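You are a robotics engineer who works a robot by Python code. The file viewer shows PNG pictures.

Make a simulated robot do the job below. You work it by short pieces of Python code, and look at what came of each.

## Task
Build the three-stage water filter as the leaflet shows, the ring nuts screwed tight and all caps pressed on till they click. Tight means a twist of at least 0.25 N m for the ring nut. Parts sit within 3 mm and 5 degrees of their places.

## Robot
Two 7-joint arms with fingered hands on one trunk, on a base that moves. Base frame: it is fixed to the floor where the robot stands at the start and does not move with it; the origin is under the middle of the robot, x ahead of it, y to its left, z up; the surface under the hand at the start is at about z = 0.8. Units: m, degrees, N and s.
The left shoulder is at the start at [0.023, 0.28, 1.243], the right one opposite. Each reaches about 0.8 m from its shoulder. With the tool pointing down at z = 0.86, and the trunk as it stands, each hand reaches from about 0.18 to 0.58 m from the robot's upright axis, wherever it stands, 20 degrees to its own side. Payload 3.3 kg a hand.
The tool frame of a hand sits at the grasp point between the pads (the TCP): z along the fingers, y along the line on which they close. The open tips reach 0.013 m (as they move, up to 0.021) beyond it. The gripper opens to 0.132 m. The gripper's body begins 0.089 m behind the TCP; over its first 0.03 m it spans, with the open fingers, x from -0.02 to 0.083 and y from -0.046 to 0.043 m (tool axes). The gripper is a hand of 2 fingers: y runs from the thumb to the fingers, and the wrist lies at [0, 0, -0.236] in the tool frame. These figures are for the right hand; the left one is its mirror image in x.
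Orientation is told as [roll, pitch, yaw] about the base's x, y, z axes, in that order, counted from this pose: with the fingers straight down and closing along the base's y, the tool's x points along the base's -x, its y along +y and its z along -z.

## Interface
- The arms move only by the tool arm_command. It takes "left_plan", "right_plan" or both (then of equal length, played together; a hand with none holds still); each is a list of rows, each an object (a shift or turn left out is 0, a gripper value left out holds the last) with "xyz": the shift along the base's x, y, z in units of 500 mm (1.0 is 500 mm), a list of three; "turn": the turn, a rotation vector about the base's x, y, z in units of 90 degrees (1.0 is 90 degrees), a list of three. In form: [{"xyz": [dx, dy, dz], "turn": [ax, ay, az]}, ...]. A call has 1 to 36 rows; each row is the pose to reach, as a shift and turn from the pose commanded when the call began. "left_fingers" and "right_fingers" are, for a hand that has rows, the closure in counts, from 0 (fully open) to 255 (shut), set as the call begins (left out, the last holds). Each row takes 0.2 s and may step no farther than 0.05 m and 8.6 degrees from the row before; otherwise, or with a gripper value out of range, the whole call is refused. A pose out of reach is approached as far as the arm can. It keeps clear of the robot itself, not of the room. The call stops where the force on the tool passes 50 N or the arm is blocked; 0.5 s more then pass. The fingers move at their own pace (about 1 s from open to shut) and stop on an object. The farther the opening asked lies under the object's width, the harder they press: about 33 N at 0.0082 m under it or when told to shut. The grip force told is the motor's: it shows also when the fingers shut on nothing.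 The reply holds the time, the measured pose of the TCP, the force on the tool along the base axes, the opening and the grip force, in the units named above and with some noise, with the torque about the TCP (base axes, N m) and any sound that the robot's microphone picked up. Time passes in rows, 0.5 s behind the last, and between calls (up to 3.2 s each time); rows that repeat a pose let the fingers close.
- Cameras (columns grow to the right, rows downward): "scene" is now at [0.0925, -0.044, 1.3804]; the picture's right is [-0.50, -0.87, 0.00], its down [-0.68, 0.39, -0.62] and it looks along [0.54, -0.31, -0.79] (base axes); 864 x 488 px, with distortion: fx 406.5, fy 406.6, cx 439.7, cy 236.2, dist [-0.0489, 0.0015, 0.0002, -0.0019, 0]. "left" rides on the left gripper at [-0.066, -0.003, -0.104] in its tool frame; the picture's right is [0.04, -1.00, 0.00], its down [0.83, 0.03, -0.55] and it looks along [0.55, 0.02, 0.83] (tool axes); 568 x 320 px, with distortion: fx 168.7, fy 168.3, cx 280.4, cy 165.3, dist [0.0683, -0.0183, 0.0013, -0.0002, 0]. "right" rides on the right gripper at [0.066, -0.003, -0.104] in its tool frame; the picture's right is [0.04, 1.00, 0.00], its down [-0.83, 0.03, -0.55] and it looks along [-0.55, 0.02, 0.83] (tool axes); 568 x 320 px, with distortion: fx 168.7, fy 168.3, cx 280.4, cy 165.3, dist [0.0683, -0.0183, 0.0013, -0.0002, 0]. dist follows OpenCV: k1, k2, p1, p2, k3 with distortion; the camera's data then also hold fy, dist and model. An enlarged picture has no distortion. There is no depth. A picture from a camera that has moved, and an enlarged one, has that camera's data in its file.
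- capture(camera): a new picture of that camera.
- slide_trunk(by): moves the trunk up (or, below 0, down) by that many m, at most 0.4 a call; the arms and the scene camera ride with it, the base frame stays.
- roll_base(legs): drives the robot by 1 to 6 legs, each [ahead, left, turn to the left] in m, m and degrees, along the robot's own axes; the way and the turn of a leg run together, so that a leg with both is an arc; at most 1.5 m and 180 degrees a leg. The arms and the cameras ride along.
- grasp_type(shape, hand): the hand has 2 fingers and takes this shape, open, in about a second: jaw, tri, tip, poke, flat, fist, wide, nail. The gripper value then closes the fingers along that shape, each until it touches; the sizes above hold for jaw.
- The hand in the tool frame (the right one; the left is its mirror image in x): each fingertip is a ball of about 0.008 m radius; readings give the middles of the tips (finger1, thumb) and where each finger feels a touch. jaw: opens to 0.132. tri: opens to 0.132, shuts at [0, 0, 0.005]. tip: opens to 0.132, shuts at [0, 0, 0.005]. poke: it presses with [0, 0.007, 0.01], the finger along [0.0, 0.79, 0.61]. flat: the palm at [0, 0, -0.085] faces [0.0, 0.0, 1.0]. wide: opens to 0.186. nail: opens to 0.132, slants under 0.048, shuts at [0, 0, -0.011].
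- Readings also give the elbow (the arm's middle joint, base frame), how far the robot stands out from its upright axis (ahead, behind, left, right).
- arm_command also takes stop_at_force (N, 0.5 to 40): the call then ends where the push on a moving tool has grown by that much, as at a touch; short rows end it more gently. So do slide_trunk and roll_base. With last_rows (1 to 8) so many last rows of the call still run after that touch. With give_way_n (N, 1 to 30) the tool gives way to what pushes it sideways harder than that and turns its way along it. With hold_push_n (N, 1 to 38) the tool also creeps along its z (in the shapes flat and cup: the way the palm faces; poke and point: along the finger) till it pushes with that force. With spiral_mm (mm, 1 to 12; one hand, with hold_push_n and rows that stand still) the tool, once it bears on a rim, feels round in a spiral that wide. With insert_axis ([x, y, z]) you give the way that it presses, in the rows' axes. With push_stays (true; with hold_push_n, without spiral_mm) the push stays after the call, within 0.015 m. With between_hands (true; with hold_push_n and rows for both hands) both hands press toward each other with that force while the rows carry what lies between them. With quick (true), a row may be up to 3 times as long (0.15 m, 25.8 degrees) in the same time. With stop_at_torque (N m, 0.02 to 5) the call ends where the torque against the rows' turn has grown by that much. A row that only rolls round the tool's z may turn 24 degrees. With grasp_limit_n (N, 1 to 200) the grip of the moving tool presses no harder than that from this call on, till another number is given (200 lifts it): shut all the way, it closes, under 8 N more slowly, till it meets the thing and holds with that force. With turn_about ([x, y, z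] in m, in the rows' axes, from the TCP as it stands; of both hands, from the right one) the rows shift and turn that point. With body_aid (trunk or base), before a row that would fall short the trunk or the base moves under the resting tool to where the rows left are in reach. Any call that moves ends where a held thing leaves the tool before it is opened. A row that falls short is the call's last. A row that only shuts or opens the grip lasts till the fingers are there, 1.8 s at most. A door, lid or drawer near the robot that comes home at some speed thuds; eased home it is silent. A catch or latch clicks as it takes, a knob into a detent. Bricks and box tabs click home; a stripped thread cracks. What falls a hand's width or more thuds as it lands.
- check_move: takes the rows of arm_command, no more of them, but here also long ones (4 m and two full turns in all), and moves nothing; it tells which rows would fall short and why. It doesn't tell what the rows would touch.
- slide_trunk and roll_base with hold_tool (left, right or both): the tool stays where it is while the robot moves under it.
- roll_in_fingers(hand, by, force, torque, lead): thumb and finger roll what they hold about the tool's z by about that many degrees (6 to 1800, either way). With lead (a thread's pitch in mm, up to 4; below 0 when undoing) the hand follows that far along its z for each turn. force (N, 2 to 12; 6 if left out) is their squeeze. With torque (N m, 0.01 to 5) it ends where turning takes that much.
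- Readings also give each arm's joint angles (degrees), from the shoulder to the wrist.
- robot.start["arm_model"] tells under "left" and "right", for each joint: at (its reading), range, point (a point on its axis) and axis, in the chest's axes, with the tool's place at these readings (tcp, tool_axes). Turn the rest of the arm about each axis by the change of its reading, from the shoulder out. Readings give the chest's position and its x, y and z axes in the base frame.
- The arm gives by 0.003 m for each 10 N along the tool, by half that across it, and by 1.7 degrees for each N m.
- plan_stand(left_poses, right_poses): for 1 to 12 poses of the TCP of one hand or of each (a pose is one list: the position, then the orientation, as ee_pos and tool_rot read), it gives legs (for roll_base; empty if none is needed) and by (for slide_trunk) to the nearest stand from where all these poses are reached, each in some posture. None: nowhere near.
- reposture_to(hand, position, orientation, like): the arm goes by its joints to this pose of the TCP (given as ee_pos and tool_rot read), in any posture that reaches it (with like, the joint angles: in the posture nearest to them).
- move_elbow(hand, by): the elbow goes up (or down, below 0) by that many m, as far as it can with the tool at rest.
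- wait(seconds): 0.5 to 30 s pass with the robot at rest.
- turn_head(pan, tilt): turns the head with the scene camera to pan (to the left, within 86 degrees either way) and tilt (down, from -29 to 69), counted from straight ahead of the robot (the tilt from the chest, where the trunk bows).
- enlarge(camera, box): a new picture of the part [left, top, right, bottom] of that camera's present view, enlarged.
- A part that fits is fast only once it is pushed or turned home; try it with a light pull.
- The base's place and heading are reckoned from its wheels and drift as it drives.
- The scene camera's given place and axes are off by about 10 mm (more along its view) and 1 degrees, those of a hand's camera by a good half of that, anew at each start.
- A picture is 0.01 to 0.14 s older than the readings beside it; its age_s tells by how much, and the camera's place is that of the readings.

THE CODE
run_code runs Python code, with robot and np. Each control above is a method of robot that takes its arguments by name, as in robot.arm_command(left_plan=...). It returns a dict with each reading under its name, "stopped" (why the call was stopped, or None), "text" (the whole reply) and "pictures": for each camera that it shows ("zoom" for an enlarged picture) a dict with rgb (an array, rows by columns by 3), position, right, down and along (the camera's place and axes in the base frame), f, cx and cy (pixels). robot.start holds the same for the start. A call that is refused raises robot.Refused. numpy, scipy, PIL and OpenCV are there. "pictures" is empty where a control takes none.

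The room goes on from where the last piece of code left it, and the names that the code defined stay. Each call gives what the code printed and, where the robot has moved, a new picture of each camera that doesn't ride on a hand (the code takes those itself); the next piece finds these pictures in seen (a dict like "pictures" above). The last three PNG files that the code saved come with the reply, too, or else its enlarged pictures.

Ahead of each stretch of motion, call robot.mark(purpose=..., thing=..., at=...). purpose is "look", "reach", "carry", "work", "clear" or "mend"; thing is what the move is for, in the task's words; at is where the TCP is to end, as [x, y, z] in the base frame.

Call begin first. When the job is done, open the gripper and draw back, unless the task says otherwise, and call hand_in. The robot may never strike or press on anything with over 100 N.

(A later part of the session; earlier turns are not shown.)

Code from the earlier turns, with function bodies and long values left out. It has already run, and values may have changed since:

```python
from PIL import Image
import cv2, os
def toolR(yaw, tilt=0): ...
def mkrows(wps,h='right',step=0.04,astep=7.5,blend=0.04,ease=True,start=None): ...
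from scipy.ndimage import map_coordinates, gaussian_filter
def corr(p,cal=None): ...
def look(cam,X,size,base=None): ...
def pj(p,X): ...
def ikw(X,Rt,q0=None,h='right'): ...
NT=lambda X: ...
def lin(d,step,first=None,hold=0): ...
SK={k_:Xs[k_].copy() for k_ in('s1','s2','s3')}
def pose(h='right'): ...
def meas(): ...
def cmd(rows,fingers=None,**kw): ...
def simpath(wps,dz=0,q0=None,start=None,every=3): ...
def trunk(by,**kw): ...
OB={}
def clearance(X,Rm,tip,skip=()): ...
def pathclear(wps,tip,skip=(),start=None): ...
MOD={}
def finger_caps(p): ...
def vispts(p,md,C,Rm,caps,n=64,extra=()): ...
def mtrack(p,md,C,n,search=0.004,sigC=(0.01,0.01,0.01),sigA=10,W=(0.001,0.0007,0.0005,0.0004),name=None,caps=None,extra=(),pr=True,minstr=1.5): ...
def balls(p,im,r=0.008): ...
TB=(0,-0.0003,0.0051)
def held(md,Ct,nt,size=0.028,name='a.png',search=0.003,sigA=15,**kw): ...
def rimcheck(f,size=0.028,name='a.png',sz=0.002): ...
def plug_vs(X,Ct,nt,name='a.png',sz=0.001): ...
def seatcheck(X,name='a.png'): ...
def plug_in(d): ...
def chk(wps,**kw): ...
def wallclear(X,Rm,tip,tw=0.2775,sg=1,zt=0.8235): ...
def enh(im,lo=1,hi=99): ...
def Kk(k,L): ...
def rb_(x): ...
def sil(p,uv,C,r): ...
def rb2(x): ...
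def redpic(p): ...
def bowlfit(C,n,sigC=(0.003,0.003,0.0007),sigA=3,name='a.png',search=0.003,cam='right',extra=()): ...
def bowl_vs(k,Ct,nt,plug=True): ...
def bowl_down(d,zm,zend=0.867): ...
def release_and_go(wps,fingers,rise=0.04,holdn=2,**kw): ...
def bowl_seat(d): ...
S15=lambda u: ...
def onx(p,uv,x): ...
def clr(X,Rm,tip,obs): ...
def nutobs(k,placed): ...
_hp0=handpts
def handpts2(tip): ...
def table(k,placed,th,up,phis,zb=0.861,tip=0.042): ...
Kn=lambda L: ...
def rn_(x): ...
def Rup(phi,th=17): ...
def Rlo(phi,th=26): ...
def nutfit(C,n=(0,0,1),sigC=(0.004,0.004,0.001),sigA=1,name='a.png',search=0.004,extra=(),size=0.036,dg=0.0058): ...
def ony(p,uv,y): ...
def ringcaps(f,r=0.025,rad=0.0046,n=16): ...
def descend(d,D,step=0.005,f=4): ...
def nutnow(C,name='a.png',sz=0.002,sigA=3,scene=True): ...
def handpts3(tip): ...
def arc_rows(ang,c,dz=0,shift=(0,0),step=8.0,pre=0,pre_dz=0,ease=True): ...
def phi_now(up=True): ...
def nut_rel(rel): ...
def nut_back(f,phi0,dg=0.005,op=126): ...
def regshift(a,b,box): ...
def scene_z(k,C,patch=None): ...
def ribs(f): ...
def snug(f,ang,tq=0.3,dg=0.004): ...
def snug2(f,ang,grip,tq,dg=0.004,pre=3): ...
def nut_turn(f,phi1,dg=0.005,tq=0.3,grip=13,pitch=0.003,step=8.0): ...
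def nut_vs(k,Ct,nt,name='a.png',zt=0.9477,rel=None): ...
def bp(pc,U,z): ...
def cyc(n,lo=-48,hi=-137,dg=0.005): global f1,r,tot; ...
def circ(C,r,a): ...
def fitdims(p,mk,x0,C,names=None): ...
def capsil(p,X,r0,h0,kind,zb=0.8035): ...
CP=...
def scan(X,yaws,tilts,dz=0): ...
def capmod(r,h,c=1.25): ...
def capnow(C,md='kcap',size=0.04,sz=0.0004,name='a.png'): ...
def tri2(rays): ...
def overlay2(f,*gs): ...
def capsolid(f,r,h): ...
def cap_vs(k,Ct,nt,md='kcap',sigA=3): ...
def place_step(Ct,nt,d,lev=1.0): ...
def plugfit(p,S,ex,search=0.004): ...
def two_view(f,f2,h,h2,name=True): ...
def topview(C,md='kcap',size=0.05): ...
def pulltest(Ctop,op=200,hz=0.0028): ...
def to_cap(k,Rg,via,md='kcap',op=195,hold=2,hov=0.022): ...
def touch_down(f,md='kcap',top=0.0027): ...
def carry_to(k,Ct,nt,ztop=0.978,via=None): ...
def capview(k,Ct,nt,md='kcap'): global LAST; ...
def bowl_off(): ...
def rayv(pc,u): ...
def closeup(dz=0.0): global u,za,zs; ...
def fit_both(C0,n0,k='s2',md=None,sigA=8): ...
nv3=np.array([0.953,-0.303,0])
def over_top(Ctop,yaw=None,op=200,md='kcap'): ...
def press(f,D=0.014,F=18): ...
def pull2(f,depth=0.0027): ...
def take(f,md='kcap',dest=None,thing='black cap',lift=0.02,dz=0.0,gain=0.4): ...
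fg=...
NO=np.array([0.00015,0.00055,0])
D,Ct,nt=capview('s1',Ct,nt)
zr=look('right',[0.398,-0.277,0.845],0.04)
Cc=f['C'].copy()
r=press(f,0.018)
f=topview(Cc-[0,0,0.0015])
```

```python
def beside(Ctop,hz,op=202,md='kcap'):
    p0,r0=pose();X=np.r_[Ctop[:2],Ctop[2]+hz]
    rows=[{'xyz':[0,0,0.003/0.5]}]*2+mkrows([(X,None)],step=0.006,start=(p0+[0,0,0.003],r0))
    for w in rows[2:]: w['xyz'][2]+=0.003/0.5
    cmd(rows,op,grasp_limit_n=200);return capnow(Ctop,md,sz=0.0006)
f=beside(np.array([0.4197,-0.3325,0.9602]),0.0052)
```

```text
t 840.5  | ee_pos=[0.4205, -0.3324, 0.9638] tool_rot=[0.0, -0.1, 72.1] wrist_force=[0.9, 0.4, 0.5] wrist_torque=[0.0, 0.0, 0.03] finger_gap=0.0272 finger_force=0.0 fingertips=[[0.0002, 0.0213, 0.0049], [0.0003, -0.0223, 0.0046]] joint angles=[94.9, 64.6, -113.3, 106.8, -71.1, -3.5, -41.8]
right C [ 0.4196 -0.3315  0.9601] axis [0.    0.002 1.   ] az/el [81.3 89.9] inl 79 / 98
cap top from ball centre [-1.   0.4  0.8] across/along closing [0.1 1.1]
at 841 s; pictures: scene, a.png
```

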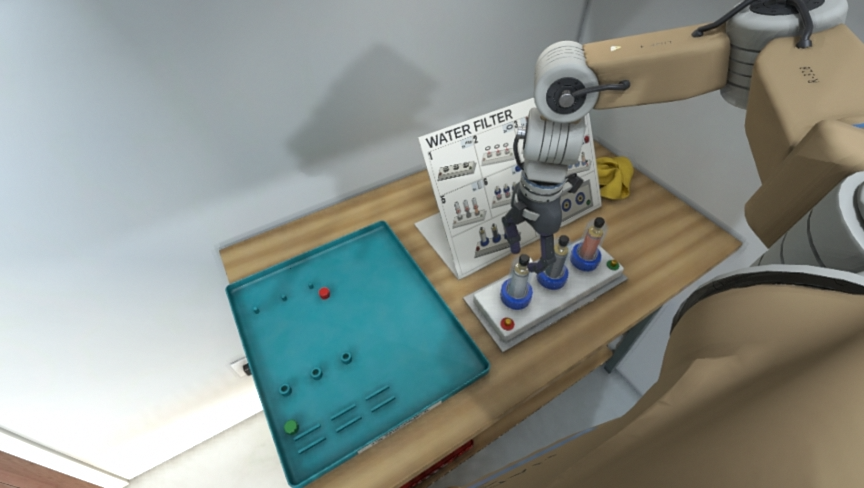

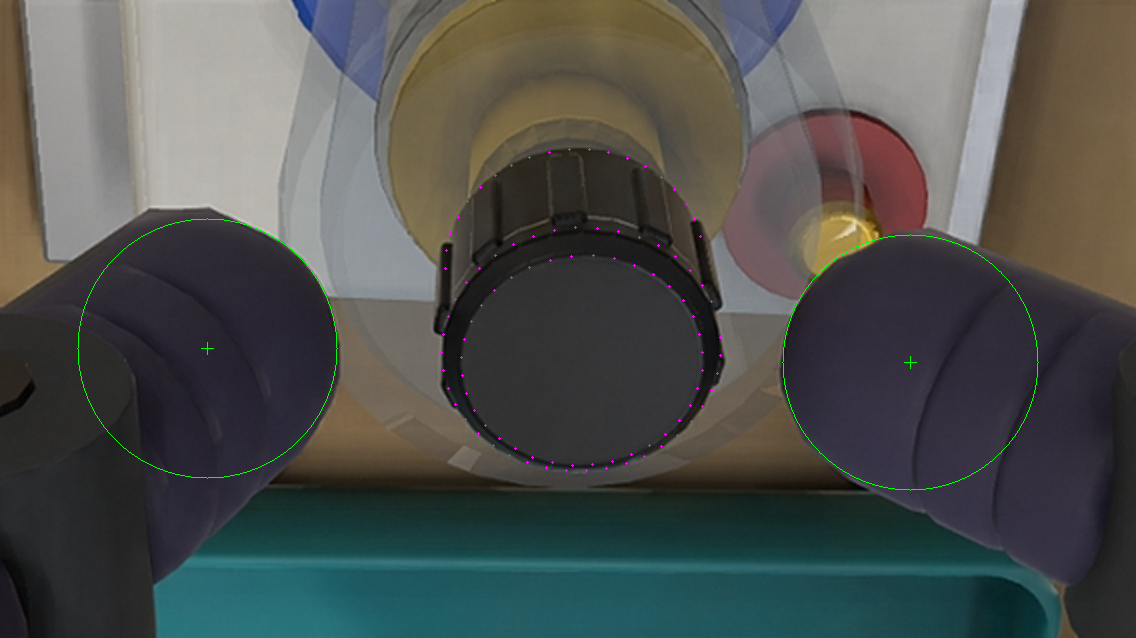

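```python
def pull3(f,depth=0.0029):
    d=np.r_[f['rel'][:2]*0.6,min(0,f['rel'][2]-depth)]
    cmd([{'xyz':(d/0.5).tolist()}]*4,255,grasp_limit_n=7);z0=meas()[0][2]
    r=cmd(lin([0,0,0.003],0.001,hold=1),stop_at_force=3.5);print('pull',r['stopped'] and r['stopped'][:60],r['right_wrist_force'],'rose',round(meas()[0][2]-z0,4),r.get('heard'));return r
r=pull3(f);f=topview(f['C'])
```

```text
t 841.8  | ee_pos=[0.4198, -0.3304, 0.9648] tool_rot=[-0.1, -0.2, 72.1] wrist_force=[0.0, 1.4, 1.7] mean force=[0.76, -0.15, 3.14] wrist_torque=[-0.01, 0.06, 0.0] finger_gap=0.0059 finger_force=6.9 fingertips=[[0.0001, 0.0112, 0.0058], [-0.0005, -0.0119, 0.0054]] joint angles=[94.9, 64.7, -113.2, 107.1, -71.0, -3.6, -41.6]
t 843.5 STOP:stopped in row 4 (right hand): the force on the tool changed by as much as was asked; the commanded pose now l | ee_pos=[0.4207, -0.3279, 0.9692] tool_rot=[0.0, -0.4, 72.2] wrist_force=[0.7, 4.0, 1.8] wrist_torque=[0.04, -0.01, 0.0] finger_gap=0.0036 finger_force=7.2 fingertips=[[-0.0003, 0.0066, 0.0044], [0.0, -0.0065, 0.0032]] touch=[[0.0034, 0.0072, 0.0106], [0.003, -0.0078, 0.0114]] joint angles=[95.5, 64.8, -112.8, 107.6, -71.7, -3.0, -41.3]
pull stopped in row 4 (right hand): the force on the tool changed [0.7, 4.0, 1.8] rose 0.0031 None
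right C [ 0.42   -0.3321  0.96  ] axis [0.001 0.005 1.   ] az/el [77.7 89.7] inl 43 / 48
cap top from TCP [-1.  -4.4 -8.1]
at 843 s; pictures: scene, a.png, b.png
```

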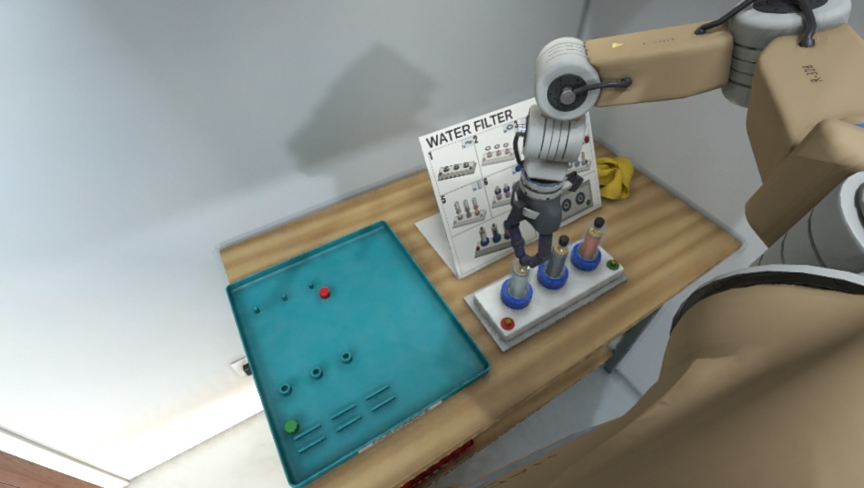

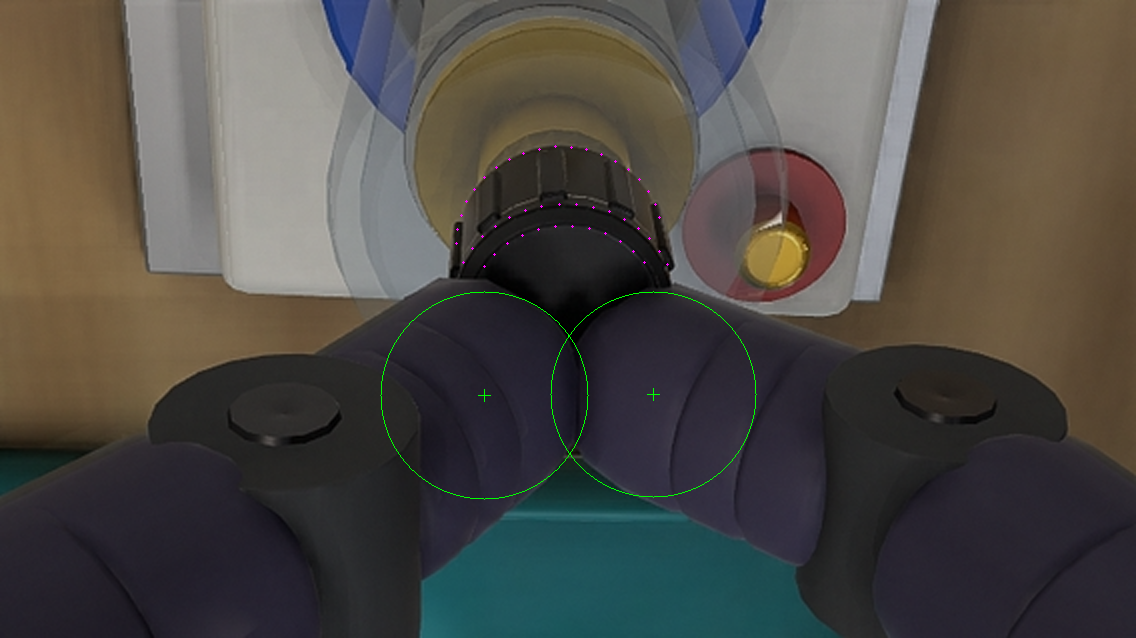

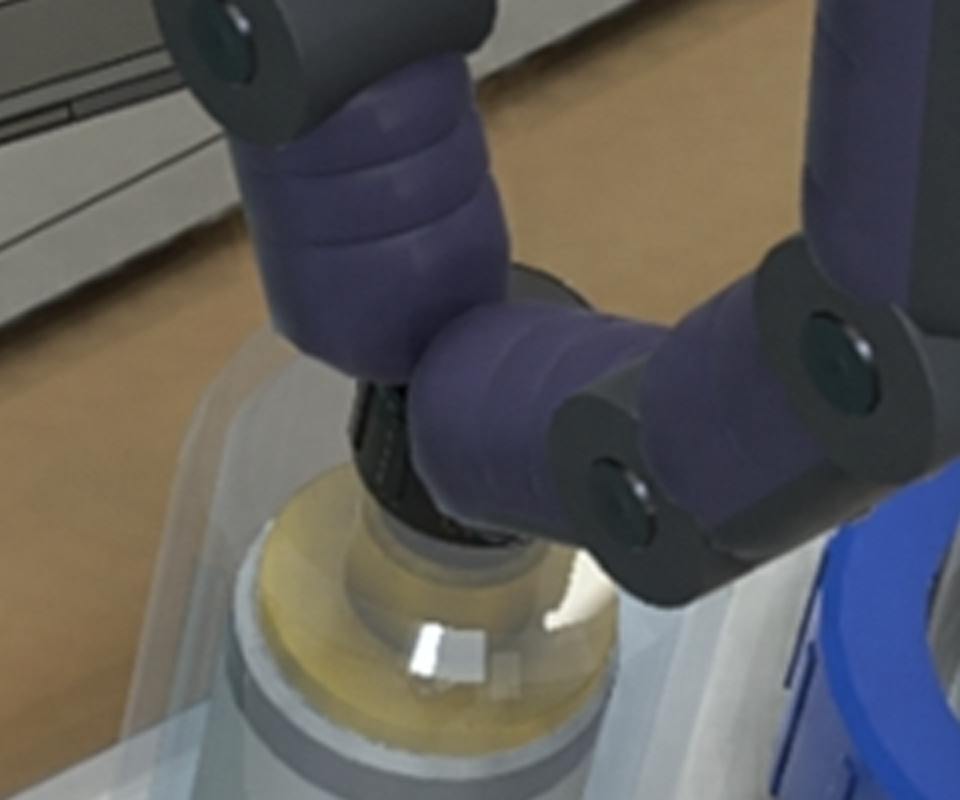

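```python
OB['s1'][2]=0.961
zg=look('scene',CP['green'],0.03);zr=look('scene',CP['red'],0.03)
MOD['ccap']=capmod(10.1,14.5)
fg2=mtrack(zg,MOD['ccap'],CP['green']+[0,0,0.001],[0,0,1],search=0.004,sigC=(0.004,0.004,0.0002),sigA=0.3,minstr=1.0,caps=[],name='a.png')
fr2=mtrack(zr,MOD['ccap'],CP['red']+[0,0,0.001],[0,0,1],search=0.004,sigC=(0.004,0.004,0.0002),sigA=0.3,minstr=1.0,caps=[],name='b.png')
print(NT(fg2['C']),NT(fr2['C']),NT(fg['C']));print(_hp0(0.02).round(3))
```

```text
scene C [0.5575 0.0899 0.818 ] axis [ 0.    -0.001  1.   ] az/el [-67.2  90. ] inl 88 / 117
scene C [ 0.7227 -0.1081  0.818 ] axis [0.001 0.    1.   ] az/el [ 0.4 90. ] inl 83 / 118
[[0.504  0.2546 0.818 ]] [[0.7214 0.116  0.818 ]] [[0.5023 0.257  0.8185]]
[[ 0.     0.02   0.005  0.009]
 [ 0.     0.024  0.     0.01 ]
 [ 0.     0.029 -0.004  0.011]
 [ 0.     0.033 -0.009  0.012]
 [ 0.     0.038 -0.014  0.013]
 [ 0.     0.038 -0.014  0.013]
 [ 0.     0.04  -0.022  0.014]
 [ 0.     0.043 -0.031  0.014]
 [ 0.     0.046 -0.04   0.014]
 [ 0.     0.048 -0.048  0.015]
 [ 0.     0.048 -0.048  0.015]
 [ 0.     0.044 -0.059  0.014]
 [ 0.     0.039 -0.07   0.014]
 [ 0.     0.035 -0.081  0.014]
 [ 0.     0.03  -0.092  0.013]
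 [ 0.    -0.02   0.005  0.009]
 [ 0.    -0.023  0.     0.01 ]
 [ 0.    -0.026 -0.004  0.011]
 [ 0.    -0.03  -0.009  0.012]
 [ 0.    -0.033 -0.014  0.013]
 [ 0.    -0.033 -0.014  0.013]
 [ 0.    -0.037 -0.022  0.014]
 [ 0.    -0.041 -0.031  0.014]
 [ 0.    -0.045 -0.04   0.014]
 [ 0.    -0.048 -0.048  0.015]
 [ 0.    -0.048 -0.048  0.015]
 [ 0.    -0.044 -0.059  0.014]
 [ 0.    -0.039 -0.07   0.014]
 [ 0.    -0.035 -0.081  0.014]
 [ 0.    -0.03  -0.092  0.013]
 [ 0.    -0.025 -0.108  0.023]
 [ 0.    -0.025 -0.125  0.023]
 [ 0.     0.    -0.108  0.023]
 [ 0.     0.    -0.125  0.023]
 [ 0.     0.025 -0.108  0.023]
 [ 0.     0.025 -0.125  0.023]
 [ 0.061 -0.009 -0.108  0.008]
 [ 0.061 -0.009 -0.123  0.008]
 [ 0.061  0.005 -0.108  0.008]
 [ 0.061  0.005 -0.123  0.008]
 [ 0.07  -0.009 -0.105  0.008]
 [ 0.07  -0.009 -0.12   0.008]
 [ 0.07   0.005 -0.105  0.008]
 [ 0.07   0.005 -0.12   0.008]
 [ 0.081 -0.009 -0.108  0.008]
 [ 0.081 -0.009 -0.123  0.008]
 [ 0.081  0.005 -0.108  0.008]
 [ 0.081  0.005 -0.123  0.008]
 [ 0.03  -0.002 -0.125  0.01 ]
 [ 0.045 -0.002 -0.125  0.01 ]]
at 843 s; pictures: a.png, b.png
```

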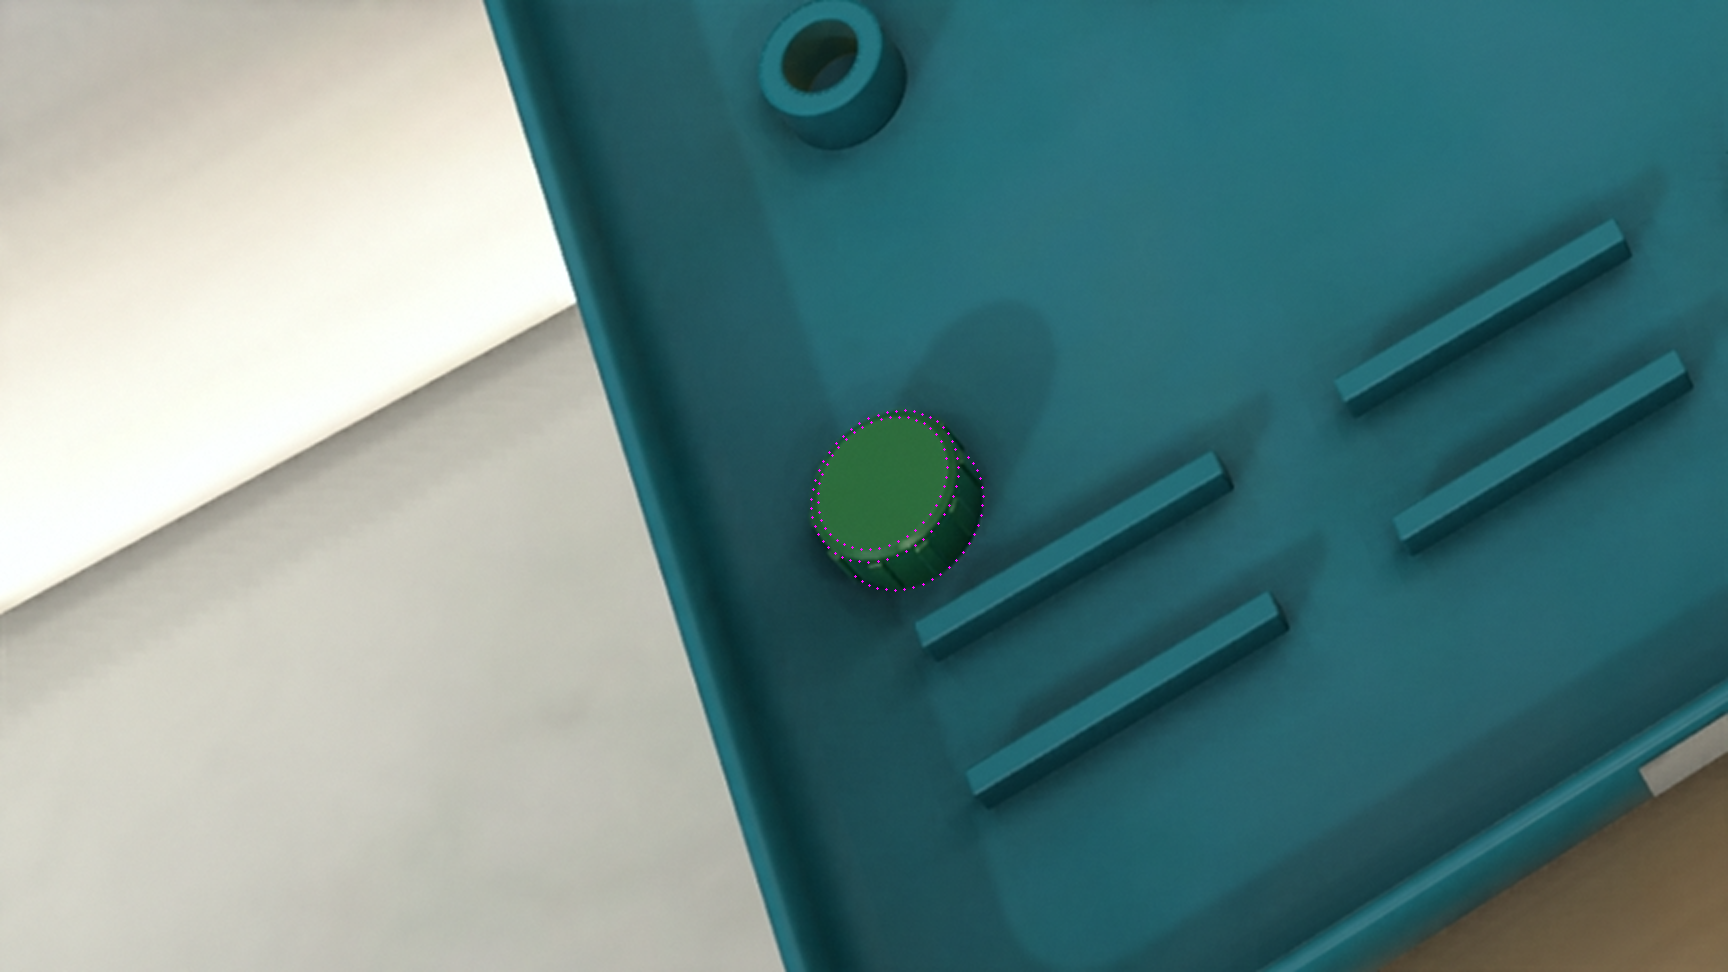

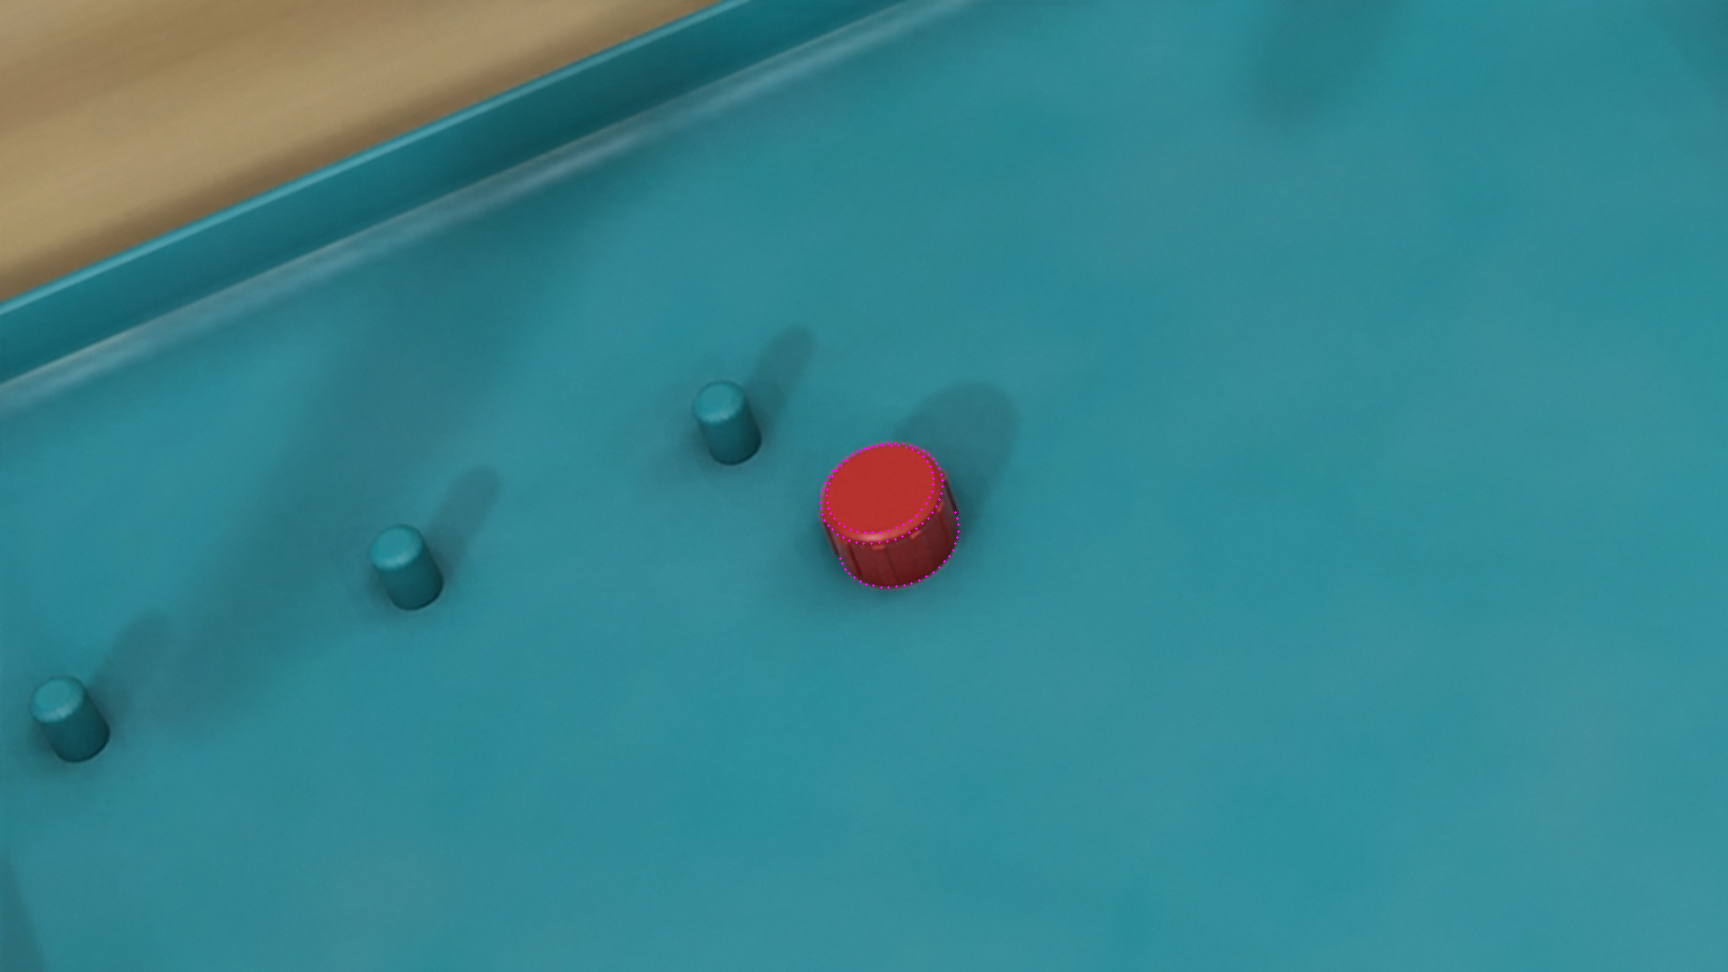

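```python
pg=corr(zg);pr=corr(zr)
P=lambda pc,uv,z:NT(bp(pc,np.array(uv)/2-0.25,z)).round(4)
print('rib bottom near side',P(pg,[[937,661],[1234,487]],0.8035))
for z in(0.8085,0.8095,0.8105,0.8115): print(z,'rib top near',P(pg,[[927,646],[1224,474]],z),'far',P(pg,[[915,623],[1213,451]],z))
print('wall top inner',P(pg,[[507,20],[660,500],[808,960]],0.823),'outer',P(pg,[[490,20],[638,500],[782,960]],0.823))
print('peg',P(pr,[[733,441]],0.8035),[P(pr,[[718,402]],z) for z in(0.8135,0.8155,0.8175)])
print('far wall',P(pr,[[0,380],[900,3]],0.8035))
CP['red']=np.array([0.7227,-0.1081,0.818]);CP['green']=np.array([0.557,0.0913,0.818])
BN={'red':np.array([0.3972,-0.2782,0.841]),'green':np.array([0.3113,-0.5305,0.841])}
obs={}
for j in SK:
    c=SK[j][:2]+[0.0012,0.0003];obs[j+'b']=(c,0.0202,0.948);obs[j+'c']=(c,0.0092,0.961);obs[j+'f']=(c,0.0303,0.867)
for k,yws in(('red',range(-90,131,15)),('green',range(-30,106,15))):
    for tl in(-12,0,12,20):
        o=[]
        for yw in yws:
            Rm=toolR(yw,tl);X=BN[k]+[0,0,0.0095]-Rm@np.array(TB);c=min(clr(X,Rm,0.022,obs).items(),key=lambda v:v[1][0]);o.append('%d:%d'%(yw,c[1][0]))
        print(k,tl,' '.join(o))
```

```text
rib bottom near side [[0.4831 0.2574 0.8035]
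 [0.4834 0.2136 0.8035]]
0.8085 rib top near [[0.4837 0.2573 0.8085]
 [0.4838 0.2137 0.8085]] far [[0.4875 0.2578 0.8085]
 [0.4876 0.214  0.8085]]
0.8095 rib top near [[0.4833 0.2571 0.8095]
 [0.4834 0.2137 0.8095]] far [[0.4871 0.2576 0.8095]
 [0.4872 0.2139 0.8095]]
0.8105 rib top near [[0.4829 0.257  0.8105]
 [0.483  0.2136 0.8105]] far [[0.4867 0.2575 0.8105]
 [0.4868 0.2138 0.8105]]
0.8115 rib top near [[0.4825 0.2568 0.8115]
 [0.4826 0.2135 0.8115]] far [[0.4863 0.2573 0.8115]
 [0.4864 0.2137 0.8115]]
wall top inner [[0.5955 0.2819 0.823 ]
 [0.5158 0.2811 0.823 ]
 [0.4487 0.2804 0.823 ]] outer [[0.5968 0.2841 0.823 ]
 [0.5174 0.2838 0.823 ]
 [0.4505 0.2833 0.823 ]]
peg [[0.7551 0.1334 0.8035]] [array([[0.7563, 0.1331, 0.8135]]), array([[0.7547, 0.1332, 0.8155]]), array([[0.7531, 0.1333, 0.8175]])]
far wall [[0.8345 0.2386 0.8035]
 [0.8341 0.0733 0.8035]]
red -12 -90:-8 -75:-8 -60:-9 -45:-8 -30:-10 -15:-12 0:-22 15:-25 30:-14 45:-9 60:-1 75:8 90:6 105:4 120:4
red 0 -90:13 -75:10 -60:10 -45:13 -30:4 -15:-5 0:-12 15:-23 30:-23 45:-12 60:-5 75:4 90:-1 105:-6 120:-6
red 12 -90:15 -75:21 -60:21 -45:16 -30:8 -15:-1 0:-9 15:-14 30:-25 45:-23 60:-13 75:-10 90:-8 105:-4 120:-4
red 20 -90:15 -75:21 -60:21 -45:16 -30:10 -15:1 0:-7 15:-12 30:-21 45:-28 60:-21 75:-18 90:-15 105:-15 120:-15
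green -12 -30:-18 -15:-10 0:-10 15:-5 30:-10 45:-5 60:-10 75:-10 90:-15 105:-25
green 0 -30:-10 -15:-2 0:8 15:12 30:11 45:11 60:10 75:1 90:-7 105:-16
green 12 -30:-8 -15:2 0:12 15:18 30:24 45:20 60:13 75:5 90:-4 105:-11
green 20 -30:-6 -15:4 0:12 15:18 30:24 45:20 60:14 75:7 90:-2 105:-10
at 843 s; pictures: none, as the robot has not moved
```

```python
OB['peg']=[np.array([0.953*0.7551+0.303*0.1334,-0.303*0.7551+0.953*0.1334]),0.005,0.816]
OB['green']=[CP['green'][:2].copy(),0.0105,0.818];OB['red']=[CP['red'][:2].copy(),0.0105,0.818]
def mg(X,yw,tl,dz,q0=None):
    Rm=toolR(yw,tl);q,e,ea,m_=ikw(np.array(X)-Rm@np.array(TB)-[0,0,dz],Rm,q0);return '%3d'%m_ if e<0.001 and ea<1 else '  x'
qa=np.array([70,15,-110,60,-55,10,40.])
for dz in(-0.06,-0.10,-0.13,-0.16):
    print('dz',dz)
    for tl in(4,8,12,16):
        print('  tilt',tl,'red pick',[mg(np.r_[CP['red'][:2],0.813],yw,tl,dz,qa) for yw in(-40,-20,0,20)],'red set',[mg(BN['red']+[0,0,z],-45,tl,dz,qa) for z in(0.01,0.05)],'green pick',[mg(np.r_[CP['green'][:2]+[0.012,-0.003],0.813],yw,tl,dz) for yw in(78,)],'green set',[mg(BN['green']+[0,0,z],yw,tl,dz) for yw in(30,45) for z in(0.01,0.05)])
for yw in(-50,-40,-30,-20,0): Rm=toolR(yw,10);print(yw,clearance(np.r_[CP['red'][:2],0.813]-Rm@np.array(TB),Rm,0.025,skip=('red',)))
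```

```text
dz -0.06
  tilt 4 red pick ['  x', '  x', '  x', '  x'] red set [' 21', ' 17'] green pick ['  2'] green set [' 26', ' 16', ' 25', ' 16']
  tilt 8 red pick ['  x', '  x', '  x', '  x'] red set [' 21', ' 17'] green pick ['  8'] green set [' 29', ' 19', ' 27', ' 17']
  tilt 12 red pick ['  x', '  x', '  x', '  x'] red set [' 20', ' 14'] green pick [' 14'] green set [' 33', ' 22', ' 29', ' 19']
  tilt 16 red pick ['  x', '  x', '  x', '  x'] red set [' 18', ' 11'] green pick [' 18'] green set [' 37', ' 26', ' 31', ' 20']
dz -0.1
  tilt 4 red pick ['  x', '  x', '  x', '  x'] red set [' 17', ' 14'] green pick ['  5'] green set [' 16', '  6', ' 16', '  6']
  tilt 8 red pick ['  x', '  x', '  x', '  x'] red set [' 17', ' 13'] green pick [' 10'] green set [' 19', '  8', ' 17', '  7']
  tilt 12 red pick ['  x', '  x', '  x', '  x'] red set [' 14', '  9'] green pick [' 15'] green set [' 22', ' 11', ' 19', '  8']
  tilt 16 red pick ['  x', '  x', '  7', '  7'] red set [' 11', '  6'] green pick [' 20'] green set [' 26', ' 15', ' 20', '  9']
dz -0.13
  tilt 4 red pick ['  x', '  x', '  x', '  x'] red set [' 15', ' 12'] green pick ['  6'] green set ['  9', '  x', '  8', '  x']
  tilt 8 red pick ['  x', '  x', '  x', '  x'] red set [' 14', ' 10'] green pick [' 11'] green set [' 11', '  0', '  9', '  x']
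  tilt 12 red pick ['  x', '  x', '  x', '  x'] red set [' 10', '  6'] green pick [' 16'] green set [' 14', '  3', ' 11', '  0']
  tilt 16 red pick ['  x', '  2', ' 16', ' 18'] red set ['  7', '  3'] green pick [' 21'] green set [' 17', '  8', ' 12', '  1']
dz -0.16
  tilt 4 red pick ['  x', '  x', '  x', '  x'] red set [' 13', ' 10'] green pick ['  7'] green set ['  1', '  x', '  1', '  x']
  tilt 8 red pick ['  x', '  x', '  x', '  x'] red set [' 11', '  8'] green pick [' 12'] green set ['  3', '  x', '  2', '  x']
  tilt 12 red pick ['  x', '  x', '  1', '  2'] red set ['  7', '  4'] green pick [' 17'] green set ['  6', '  x', '  3', '  x']
  tilt 16 red pick ['  x', ' 11', ' 19', ' 22'] red set ['  4', '  0'] green pick [' 22'] green set [' 10', ' 15', '  3', '  x']
-50 (0.0053, 'peg')
-40 (0.0104, 'peg')
-30 (0.0151, 'peg')
-20 (0.0195, 'peg')
0 (0.0278, 'peg')
at 843 s; pictures: none, as the robot has not moved
```

```python
for dz in(0,-0.03,-0.06,-0.08,-0.10):
    print('dz',dz)
    for tl in(20,24,28,32,36):
        print('  tilt',tl,'red pick',[mg(np.r_[CP['red'][:2],0.813],yw,tl,dz,qa) for yw in(-20,0,20)],'red set -30/-45',[mg(BN['red']+[0,0,z],yw,tl,dz,qa) for yw in(-30,-45) for z in(0.01,0.035)])
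Rm=toolR(-35,26);print(ikw(BN['red']+[0,0,0.075],Rm,qa))
for tl in(24,28,32):
    print(tl,[(yw,min(clr(BN['red']+[0,0,0.0102]-toolR(yw,tl)@np.array(TB),toolR(yw,tl),0.022,obs).items(),key=lambda v:v[1][0])) for yw in(-25,-30,-35,-45)])
```

```text
dz 0
  tilt 20 red pick ['  x', '  x', '  x'] red set -30/-45 [' 26', ' 21', ' 27', ' 22']
  tilt 24 red pick ['  x', '  x', '  x'] red set -30/-45 [' 24', ' 20', ' 27', ' 20']
  tilt 28 red pick ['  x', '  5', '  x'] red set -30/-45 [' 23', ' 18', ' 26', ' 17']
  tilt 32 red pick [' 16', ' 25', ' 20'] red set -30/-45 [' 23', ' 18', ' 26', ' 10']
  tilt 36 red pick [' 20', ' 29', ' 29'] red set -30/-45 [' 24', ' 19', ' 25', '  0']
dz -0.03
  tilt 20 red pick ['  x', '  x', '  x'] red set -30/-45 [' 20', ' 16', ' 22', ' 17']
  tilt 24 red pick ['  x', ' 16', ' 13'] red set -30/-45 [' 19', ' 14', ' 19', ' 15']
  tilt 28 red pick [' 20', ' 26', ' 27'] red set -30/-45 [' 17', ' 13', ' 16', ' 11']
  tilt 32 red pick [' 23', ' 31', ' 33'] red set -30/-45 [' 17', ' 12', '  9', '  5']
  tilt 36 red pick [' 25', ' 34', ' 37'] red set -30/-45 [' 17', ' 12', '  0', '  x']
dz -0.06
  tilt 20 red pick ['  x', ' 12', ' 11'] red set -30/-45 [' 15', ' 11', ' 16', ' 12']
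  tilt 24 red pick [' 10', ' 24', ' 26'] red set -30/-45 [' 13', '  9', ' 14', ' 10']
  tilt 28 red pick [' 22', ' 30', ' 33'] red set -30/-45 [' 12', '  7', ' 11', '  8']
  tilt 32 red pick [' 26', ' 35', ' 38'] red set -30/-45 [' 11', '  6', '  4', '  2']
  tilt 36 red pick [' 28', ' 38', ' 41'] red set -30/-45 [' 11', '  x', '  x', '  x']
dz -0.08
  tilt 20 red pick ['  0', ' 18', ' 21'] red set -30/-45 [' 11', '  7', ' 12', '  8']
  tilt 24 red pick [' 17', ' 27', ' 29'] red set -30/-45 [' 10', '  5', ' 11', '  6']
  tilt 28 red pick [' 24', ' 32', ' 35'] red set -30/-45 ['  8', '  3', '  9', '  4']
  tilt 32 red pick [' 27', ' 36', ' 40'] red set -30/-45 ['  7', '  2', '  2', '  0']
  tilt 36 red pick [' 30', ' 39', ' 44'] red set -30/-45 ['  7', '  x', '  x', '  x']
dz -0.1
  tilt 20 red pick [' 11', ' 22', ' 24'] red set -30/-45 ['  8', '  4', '  9', '  5']
  tilt 24 red pick [' 20', ' 29', ' 32'] red set -30/-45 ['  6', '  2', '  7', '  3']
  tilt 28 red pick [' 25', ' 34', ' 37'] red set -30/-45 ['  4', '  x', '  5', '  1']
  tilt 32 red pick [' 28', ' 37', ' 42'] red set -30/-45 ['  3', '  x', '  0', '  x']
  tilt 36 red pick [' 31', ' 40', ' 45'] red set -30/-45 ['  x', '  x', '  x', '  x']
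(array([  73.6,   60.8, -114.6,  131. ,  -62.3,  -56.9,   87.6]), np.float64(0.0), np.float64(0.0), 13)
24 [(-25, ('s1f', (8, 17))), (-30, ('s1f', (10, 15))), (-35, ('s1f', (12, 15))), (-45, ('s1f', (16, 15)))]
28 [(-25, ('s1f', (8, 15))), (-30, ('s1f', (10, 15))), (-35, ('s1f', (12, 15))), (-45, ('s1f', (16, 15)))]
32 [(-25, ('s1f', (8, 15))), (-30, ('s1f', (10, 15))), (-35, ('s1f', (12, 15))), (-45, ('s1f', (16, 15)))]
at 843 s; pictures: none, as the robot has not moved
```

```python
for dz in(0,-0.03,-0.045):
    for tl in(8,12,16,20):
        print(dz,tl,'green',[mg(np.r_[CP['green'][:2]+s*nv3[:2],0.813],yw,tl,dz) for yw in(65,78) for s in(0,0.015)],'set',[mg(BN['green']+[0,0,z],yw,tl,dz) for yw in(45,60) for z in(0.01,0.05)])
for tl in(12,16):
  for yw in(65,72,78,85):
    Rm=toolR(yw,tl);X0=np.r_[CP['green'][:2]+0.003*nv3[:2],0.8208]-Rm@np.array(TB);X1=np.r_[CP['green'][:2]+0.015*nv3[:2],0.8132]-Rm@np.array(TB)
    print(tl,yw,clearance(X1,Rm,0.0225,skip=('green',)),wallclear(X0,Rm,0.0225,tw=0.2815),wallclear(X1,Rm,0.0225,tw=0.2815))
Rg=toolR(3,26);p0,r0=pose();G=np.r_[CP['red'][:2],0.8137]
Xa=G+[-0.01,0,0.075]-Rg@np.array(TB)
wps=[(np.r_[p0[:2],0.995],None),(np.r_[0.52,-0.23,0.995],toolR(45,12)),(Xa,Rg)]
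print(chk(wps),pathclear(wps[1:],0.025,start=(wps[0][0],r0)));simpath(wps)
```

```text
0 8 green ['  6', '  1', '  3', '  x'] set [' 39', ' 31', ' 37', ' 29']
0 12 green [' 13', ' 10', ' 10', '  6'] set [' 42', ' 33', ' 36', ' 30']
0 16 green [' 18', ' 16', ' 15', ' 12'] set [' 42', ' 36', ' 30', ' 32']
0 20 green [' 23', ' 21', ' 20', ' 17'] set [' 38', ' 40', ' 24', ' 26']
-0.03 8 green ['  9', '  7', '  8', '  4'] set [' 33', ' 24', ' 31', ' 22']
-0.03 12 green [' 15', ' 13', ' 13', ' 11'] set [' 36', ' 26', ' 32', ' 23']
-0.03 16 green [' 20', ' 19', ' 18', ' 16'] set [' 39', ' 28', ' 32', ' 25']
-0.03 20 green [' 24', ' 23', ' 22', ' 20'] set [' 41', ' 31', ' 26', ' 25']
-0.045 8 green [' 10', '  8', '  9', '  7'] set [' 30', ' 21', ' 28', ' 19']
-0.045 12 green [' 16', ' 14', ' 14', ' 12'] set [' 32', ' 23', ' 29', ' 20']
-0.045 16 green [' 21', ' 19', ' 19', ' 17'] set [' 35', ' 24', ' 31', ' 21']
-0.045 20 green [' 25', ' 24', ' 23', ' 22'] set [' 38', ' 27', ' 26', ' 24']
12 65 (0.0029, 'p1') 0.0133 0.0124
12 72 (0.0034, 'p1') 0.0166 0.0165
12 78 (0.0045, 'p1') 0.0143 0.0139
12 85 (0.0065, 'p1') 0.0113 0.0101
16 65 (0.0026, 'p1') 0.0137 0.0133
16 72 (0.0028, 'p1') 0.0166 0.0166
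16 78 (0.0037, 'p1') 0.0146 0.0146
16 85 (0.0055, 'p1') 0.0116 0.011
every row is in reach (0.0203, 's1')
0 [ 0.421 -0.327  0.988] [ 106   63 -123  108  -69    1  -40] 0.0 m 15 shelf 0.189
3 [ 0.492 -0.257  0.995] [ 102   54 -118  104  -62    4  -14] 0.0 m 22 shelf 0.168
6 [ 0.578 -0.193  0.964] [  90   40 -110   93  -54   -5    9] 0.0 m 30 shelf 0.179
9 [ 0.671 -0.134  0.915] [  77   22 -102   68  -49  -15   20] 0.0 m 35 shelf 0.218
11 [ 0.71  -0.108  0.893] [ 70  11 -94  50 -46 -20  17] 0.0 m 34 shelf 0.241
at 843 s; pictures: scene
```

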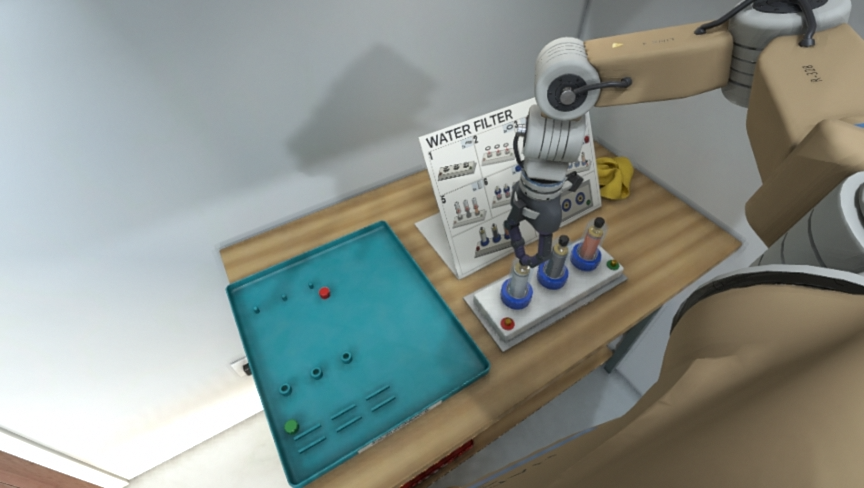

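```python
robot.mark(purpose='reach',thing='red cap',at=(G-Rg@np.array(TB)).tolist())
Xa=G+[-0.004,0,0.062]-Rg@np.array(TB);wps[-1]=(Xa,Rg)
rows=[{'xyz':[0,0,0.001/0.5]}]+mkrows(wps,blend=0.05);t=robot.check_move(right_plan=rows)['text'];assert t.startswith('every'),t
r=cmd(rows,189,grasp_limit_n=200)
r=trunk(-0.035)
f=capnow(CP['red'],'ccap',size=0.05,sz=0.0005)
```

```text
t 847.3  | ee_pos=[0.7158, -0.1111, 0.8796] tool_rot=[-0.3, -25.9, 3.0] wrist_force=[0.1, -0.4, 0.8] wrist_torque=[0.01, 0.0, -0.01] finger_gap=0.0352 finger_force=0.0 fingertips=[[0.0, 0.0251, 0.0051], [-0.0002, -0.0263, 0.0053]] joint angles=[71.1, 8.5, -99.9, 46.8, -43.5, -15.9, 20.5]
   extra {'heard': 'pop'}
t 848.4  | ee_pos=[0.7158, -0.1108, 0.8451] tool_rot=[-0.4, -25.9, 3.0] wrist_force=[0.1, 1.3, 0.5] wrist_torque=[0.0, 0.01, -0.03] finger_gap=0.0352 finger_force=0.1 fingertips=[[0.0, 0.0251, 0.0051], [-0.0002, -0.0263, 0.0053]] joint angles=[63.3, 9.6, -77.9, 45.0, -46.4, -28.0, 2.9]
right C [ 0.7218 -0.1082  0.8186] axis [-0.    -0.001  1.   ] az/el [-119.4   90. ] inl 59 / 109
cap top from ball centre [  3.3   2.  -21.2] across/along closing [3.4 1.9]
at 848 s; pictures: scene, a.png
```

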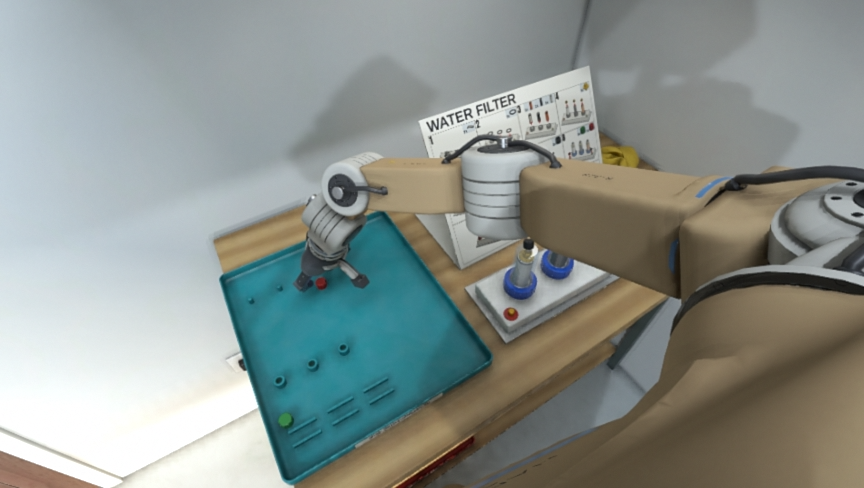

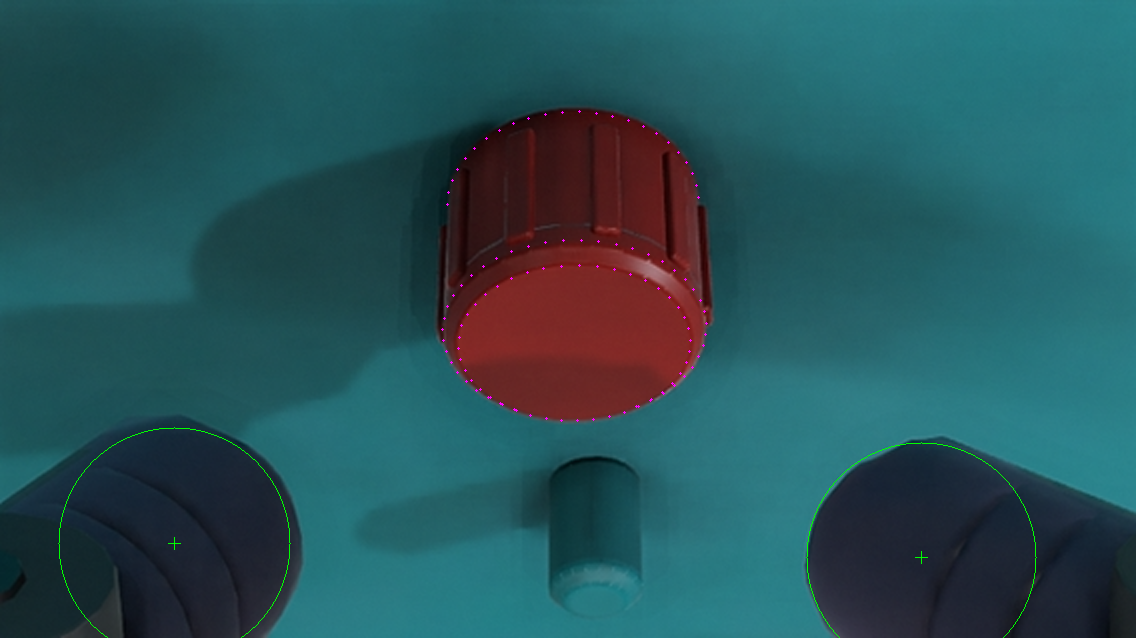

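```python
def cap_scene(k,name='a.png'):
    S=np.r_[SK[k][:2]+[0.0013,0.001],0.932];zs=look('scene',S+[0,0,0.018],0.03)
    cps=[];ex=[(S+[0,0,0.02],S+[0,0,0.024],0.0105)];best=None;pc=corr(zs);img=zs['rgb'].astype(float);a=(S-pc['position'])[:2];a=np.r_[a/np.linalg.norm(a),0];an=np.arctan2(-a[1],-a[0])+np.radians(np.arange(-80,81,5))
    for s in(-0.004,-0.002,0,0.002,0.004):
        h=mtrack(zs,MOD['plugin'],S+a*s,[0,0,1],search=0.002,sigC=(0.003,0.003,0.0001),sigA=0.3,extra=ex,caps=cps,minstr=1.0,pr=False)
        def yel(r_,dz):
            u_=pj(pc,circ(h['C']+[0,0,dz],r_,an));c=[map_coordinates(img[...,j],[u_[:,1],u_[:,0]],order=1) for j in range(3)];return np.mean((c[1]-c[2])-np.abs(c[0]-c[1])*0.7)
        sc=yel(0.0125,-0.0029)-yel(0.0136,-0.0029)
        if best is None or sc>best[0]: best=(sc,h)
    h=best[1];c=mtrack(zs,MOD['kcap'],h['C']+NOS[k]+[0,0,0.029],[0,0,1],search=0.003,sigC=(0.0002,0.0002,0.004),sigA=3,caps=cps,minstr=1.0,pr=False)
    u=(pj(pc,c['C']-[0,0,0.014])[0]*2).astype(int);im=cv2.resize(overlay2(c,h)[u[1]-170:u[1]+170,u[0]-170:u[0]+170],(680,680),interpolation=cv2.INTER_CUBIC)
    if name: Image.fromarray(im).save(name)
    print(k,'cap from plug',((c['C']-h['C'])*1e3).round(1),'axis',c['n'].round(3));return im
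NOS={'s1':np.array([0.00015,0.00055,0]),'s2':np.array([0.0004,-0.00055,0]),'s3':np.array([0.0005,-0.001,0])}
cap_scene('s1')
```

```text
s1 cap from plug [ 0.2  0.6 25.1] axis [0.002 0.009 1.   ]
at 848 s; pictures: a.png
```

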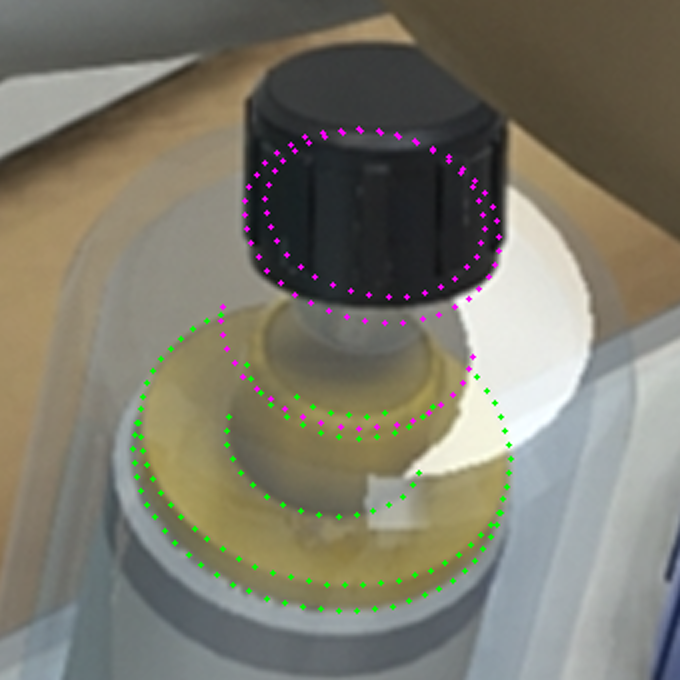

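```python
S=np.array([0.42,-0.3325,0.932]);zs=look('scene',S+[0,0,0.022],0.03)
h=mtrack(zs,MOD['plugin'],S,[0,0,1],search=0.003,sigC=(0.003,0.003,0.0001),sigA=0.3,extra=[(S+[0,0,0.024],S+[0,0,0.028],0.0105)],caps=[],minstr=1.0)
N=h['C']+NOS['s1']+[0,0,0.0235];best=None
for az in(-60,-75,-90):
    n0=np.array([np.cos(np.radians(az))*0.36,np.sin(np.radians(az))*0.36,0.933]);C0=N+n0*0.0127+[0,0,-0.002]-np.r_[n0[:2],0]*0.004
    c=mtrack(zs,MOD['kcap'],C0,n0,search=0.002,sigC=(0.002,0.002,0.0005),sigA=15,caps=[],minstr=1.0)
u=(pj(corr(zs),N)[0]*2).astype(int);Image.fromarray(cv2.resize(overlay2(c,h)[u[1]-170:u[1]+170,u[0]-170:u[0]+170],(680,680),interpolation=cv2.INTER_CUBIC)).save('a.png');print(NT(c['n']),NT(c['C']-N))
for tl in(0,4,8):
    print(tl,[(yw,[mg(np.r_[N[:2],z],yw,tl,0) for z in(0.96,0.98)]) for yw in(-17,0,20,45,72)])
```

```text
scene C [ 0.42   -0.3327  0.932 ] axis [-0. -0.  1.] az/el [-155.4   90. ] inl 121 / 136
scene C [ 0.4237 -0.3349  0.9654] axis [ 0.108 -0.336  0.936] az/el [-72.3  69.3] inl 55 / 88
scene C [ 0.4223 -0.335   0.9654] axis [ 0.058 -0.403  0.913] az/el [-81.8  66. ] inl 46 / 86
scene C [ 0.4213 -0.3347  0.9653] axis [-0.014 -0.365  0.931] az/el [-92.2  68.6] inl 43 / 88
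[[ 0.0973 -0.3522  0.9309]] [[ 0.0019 -0.0022  0.0098]]
0 [(-17, [' 13', ' 12']), (0, [' 13', ' 12']), (20, [' 13', ' 12']), (45, [' 13', ' 12']), (72, [' 13', ' 12'])]
4 [(-17, [' 14', ' 12']), (0, [' 14', ' 12']), (20, [' 14', ' 12']), (45, [' 14', ' 12']), (72, [' 14', ' 12'])]
8 [(-17, [' 14', ' 12']), (0, [' 15', ' 13']), (20, [' 15', ' 13']), (45, [' 16', ' 13']), (72, [' 15', ' 13'])]
at 848 s; pictures: a.png
```

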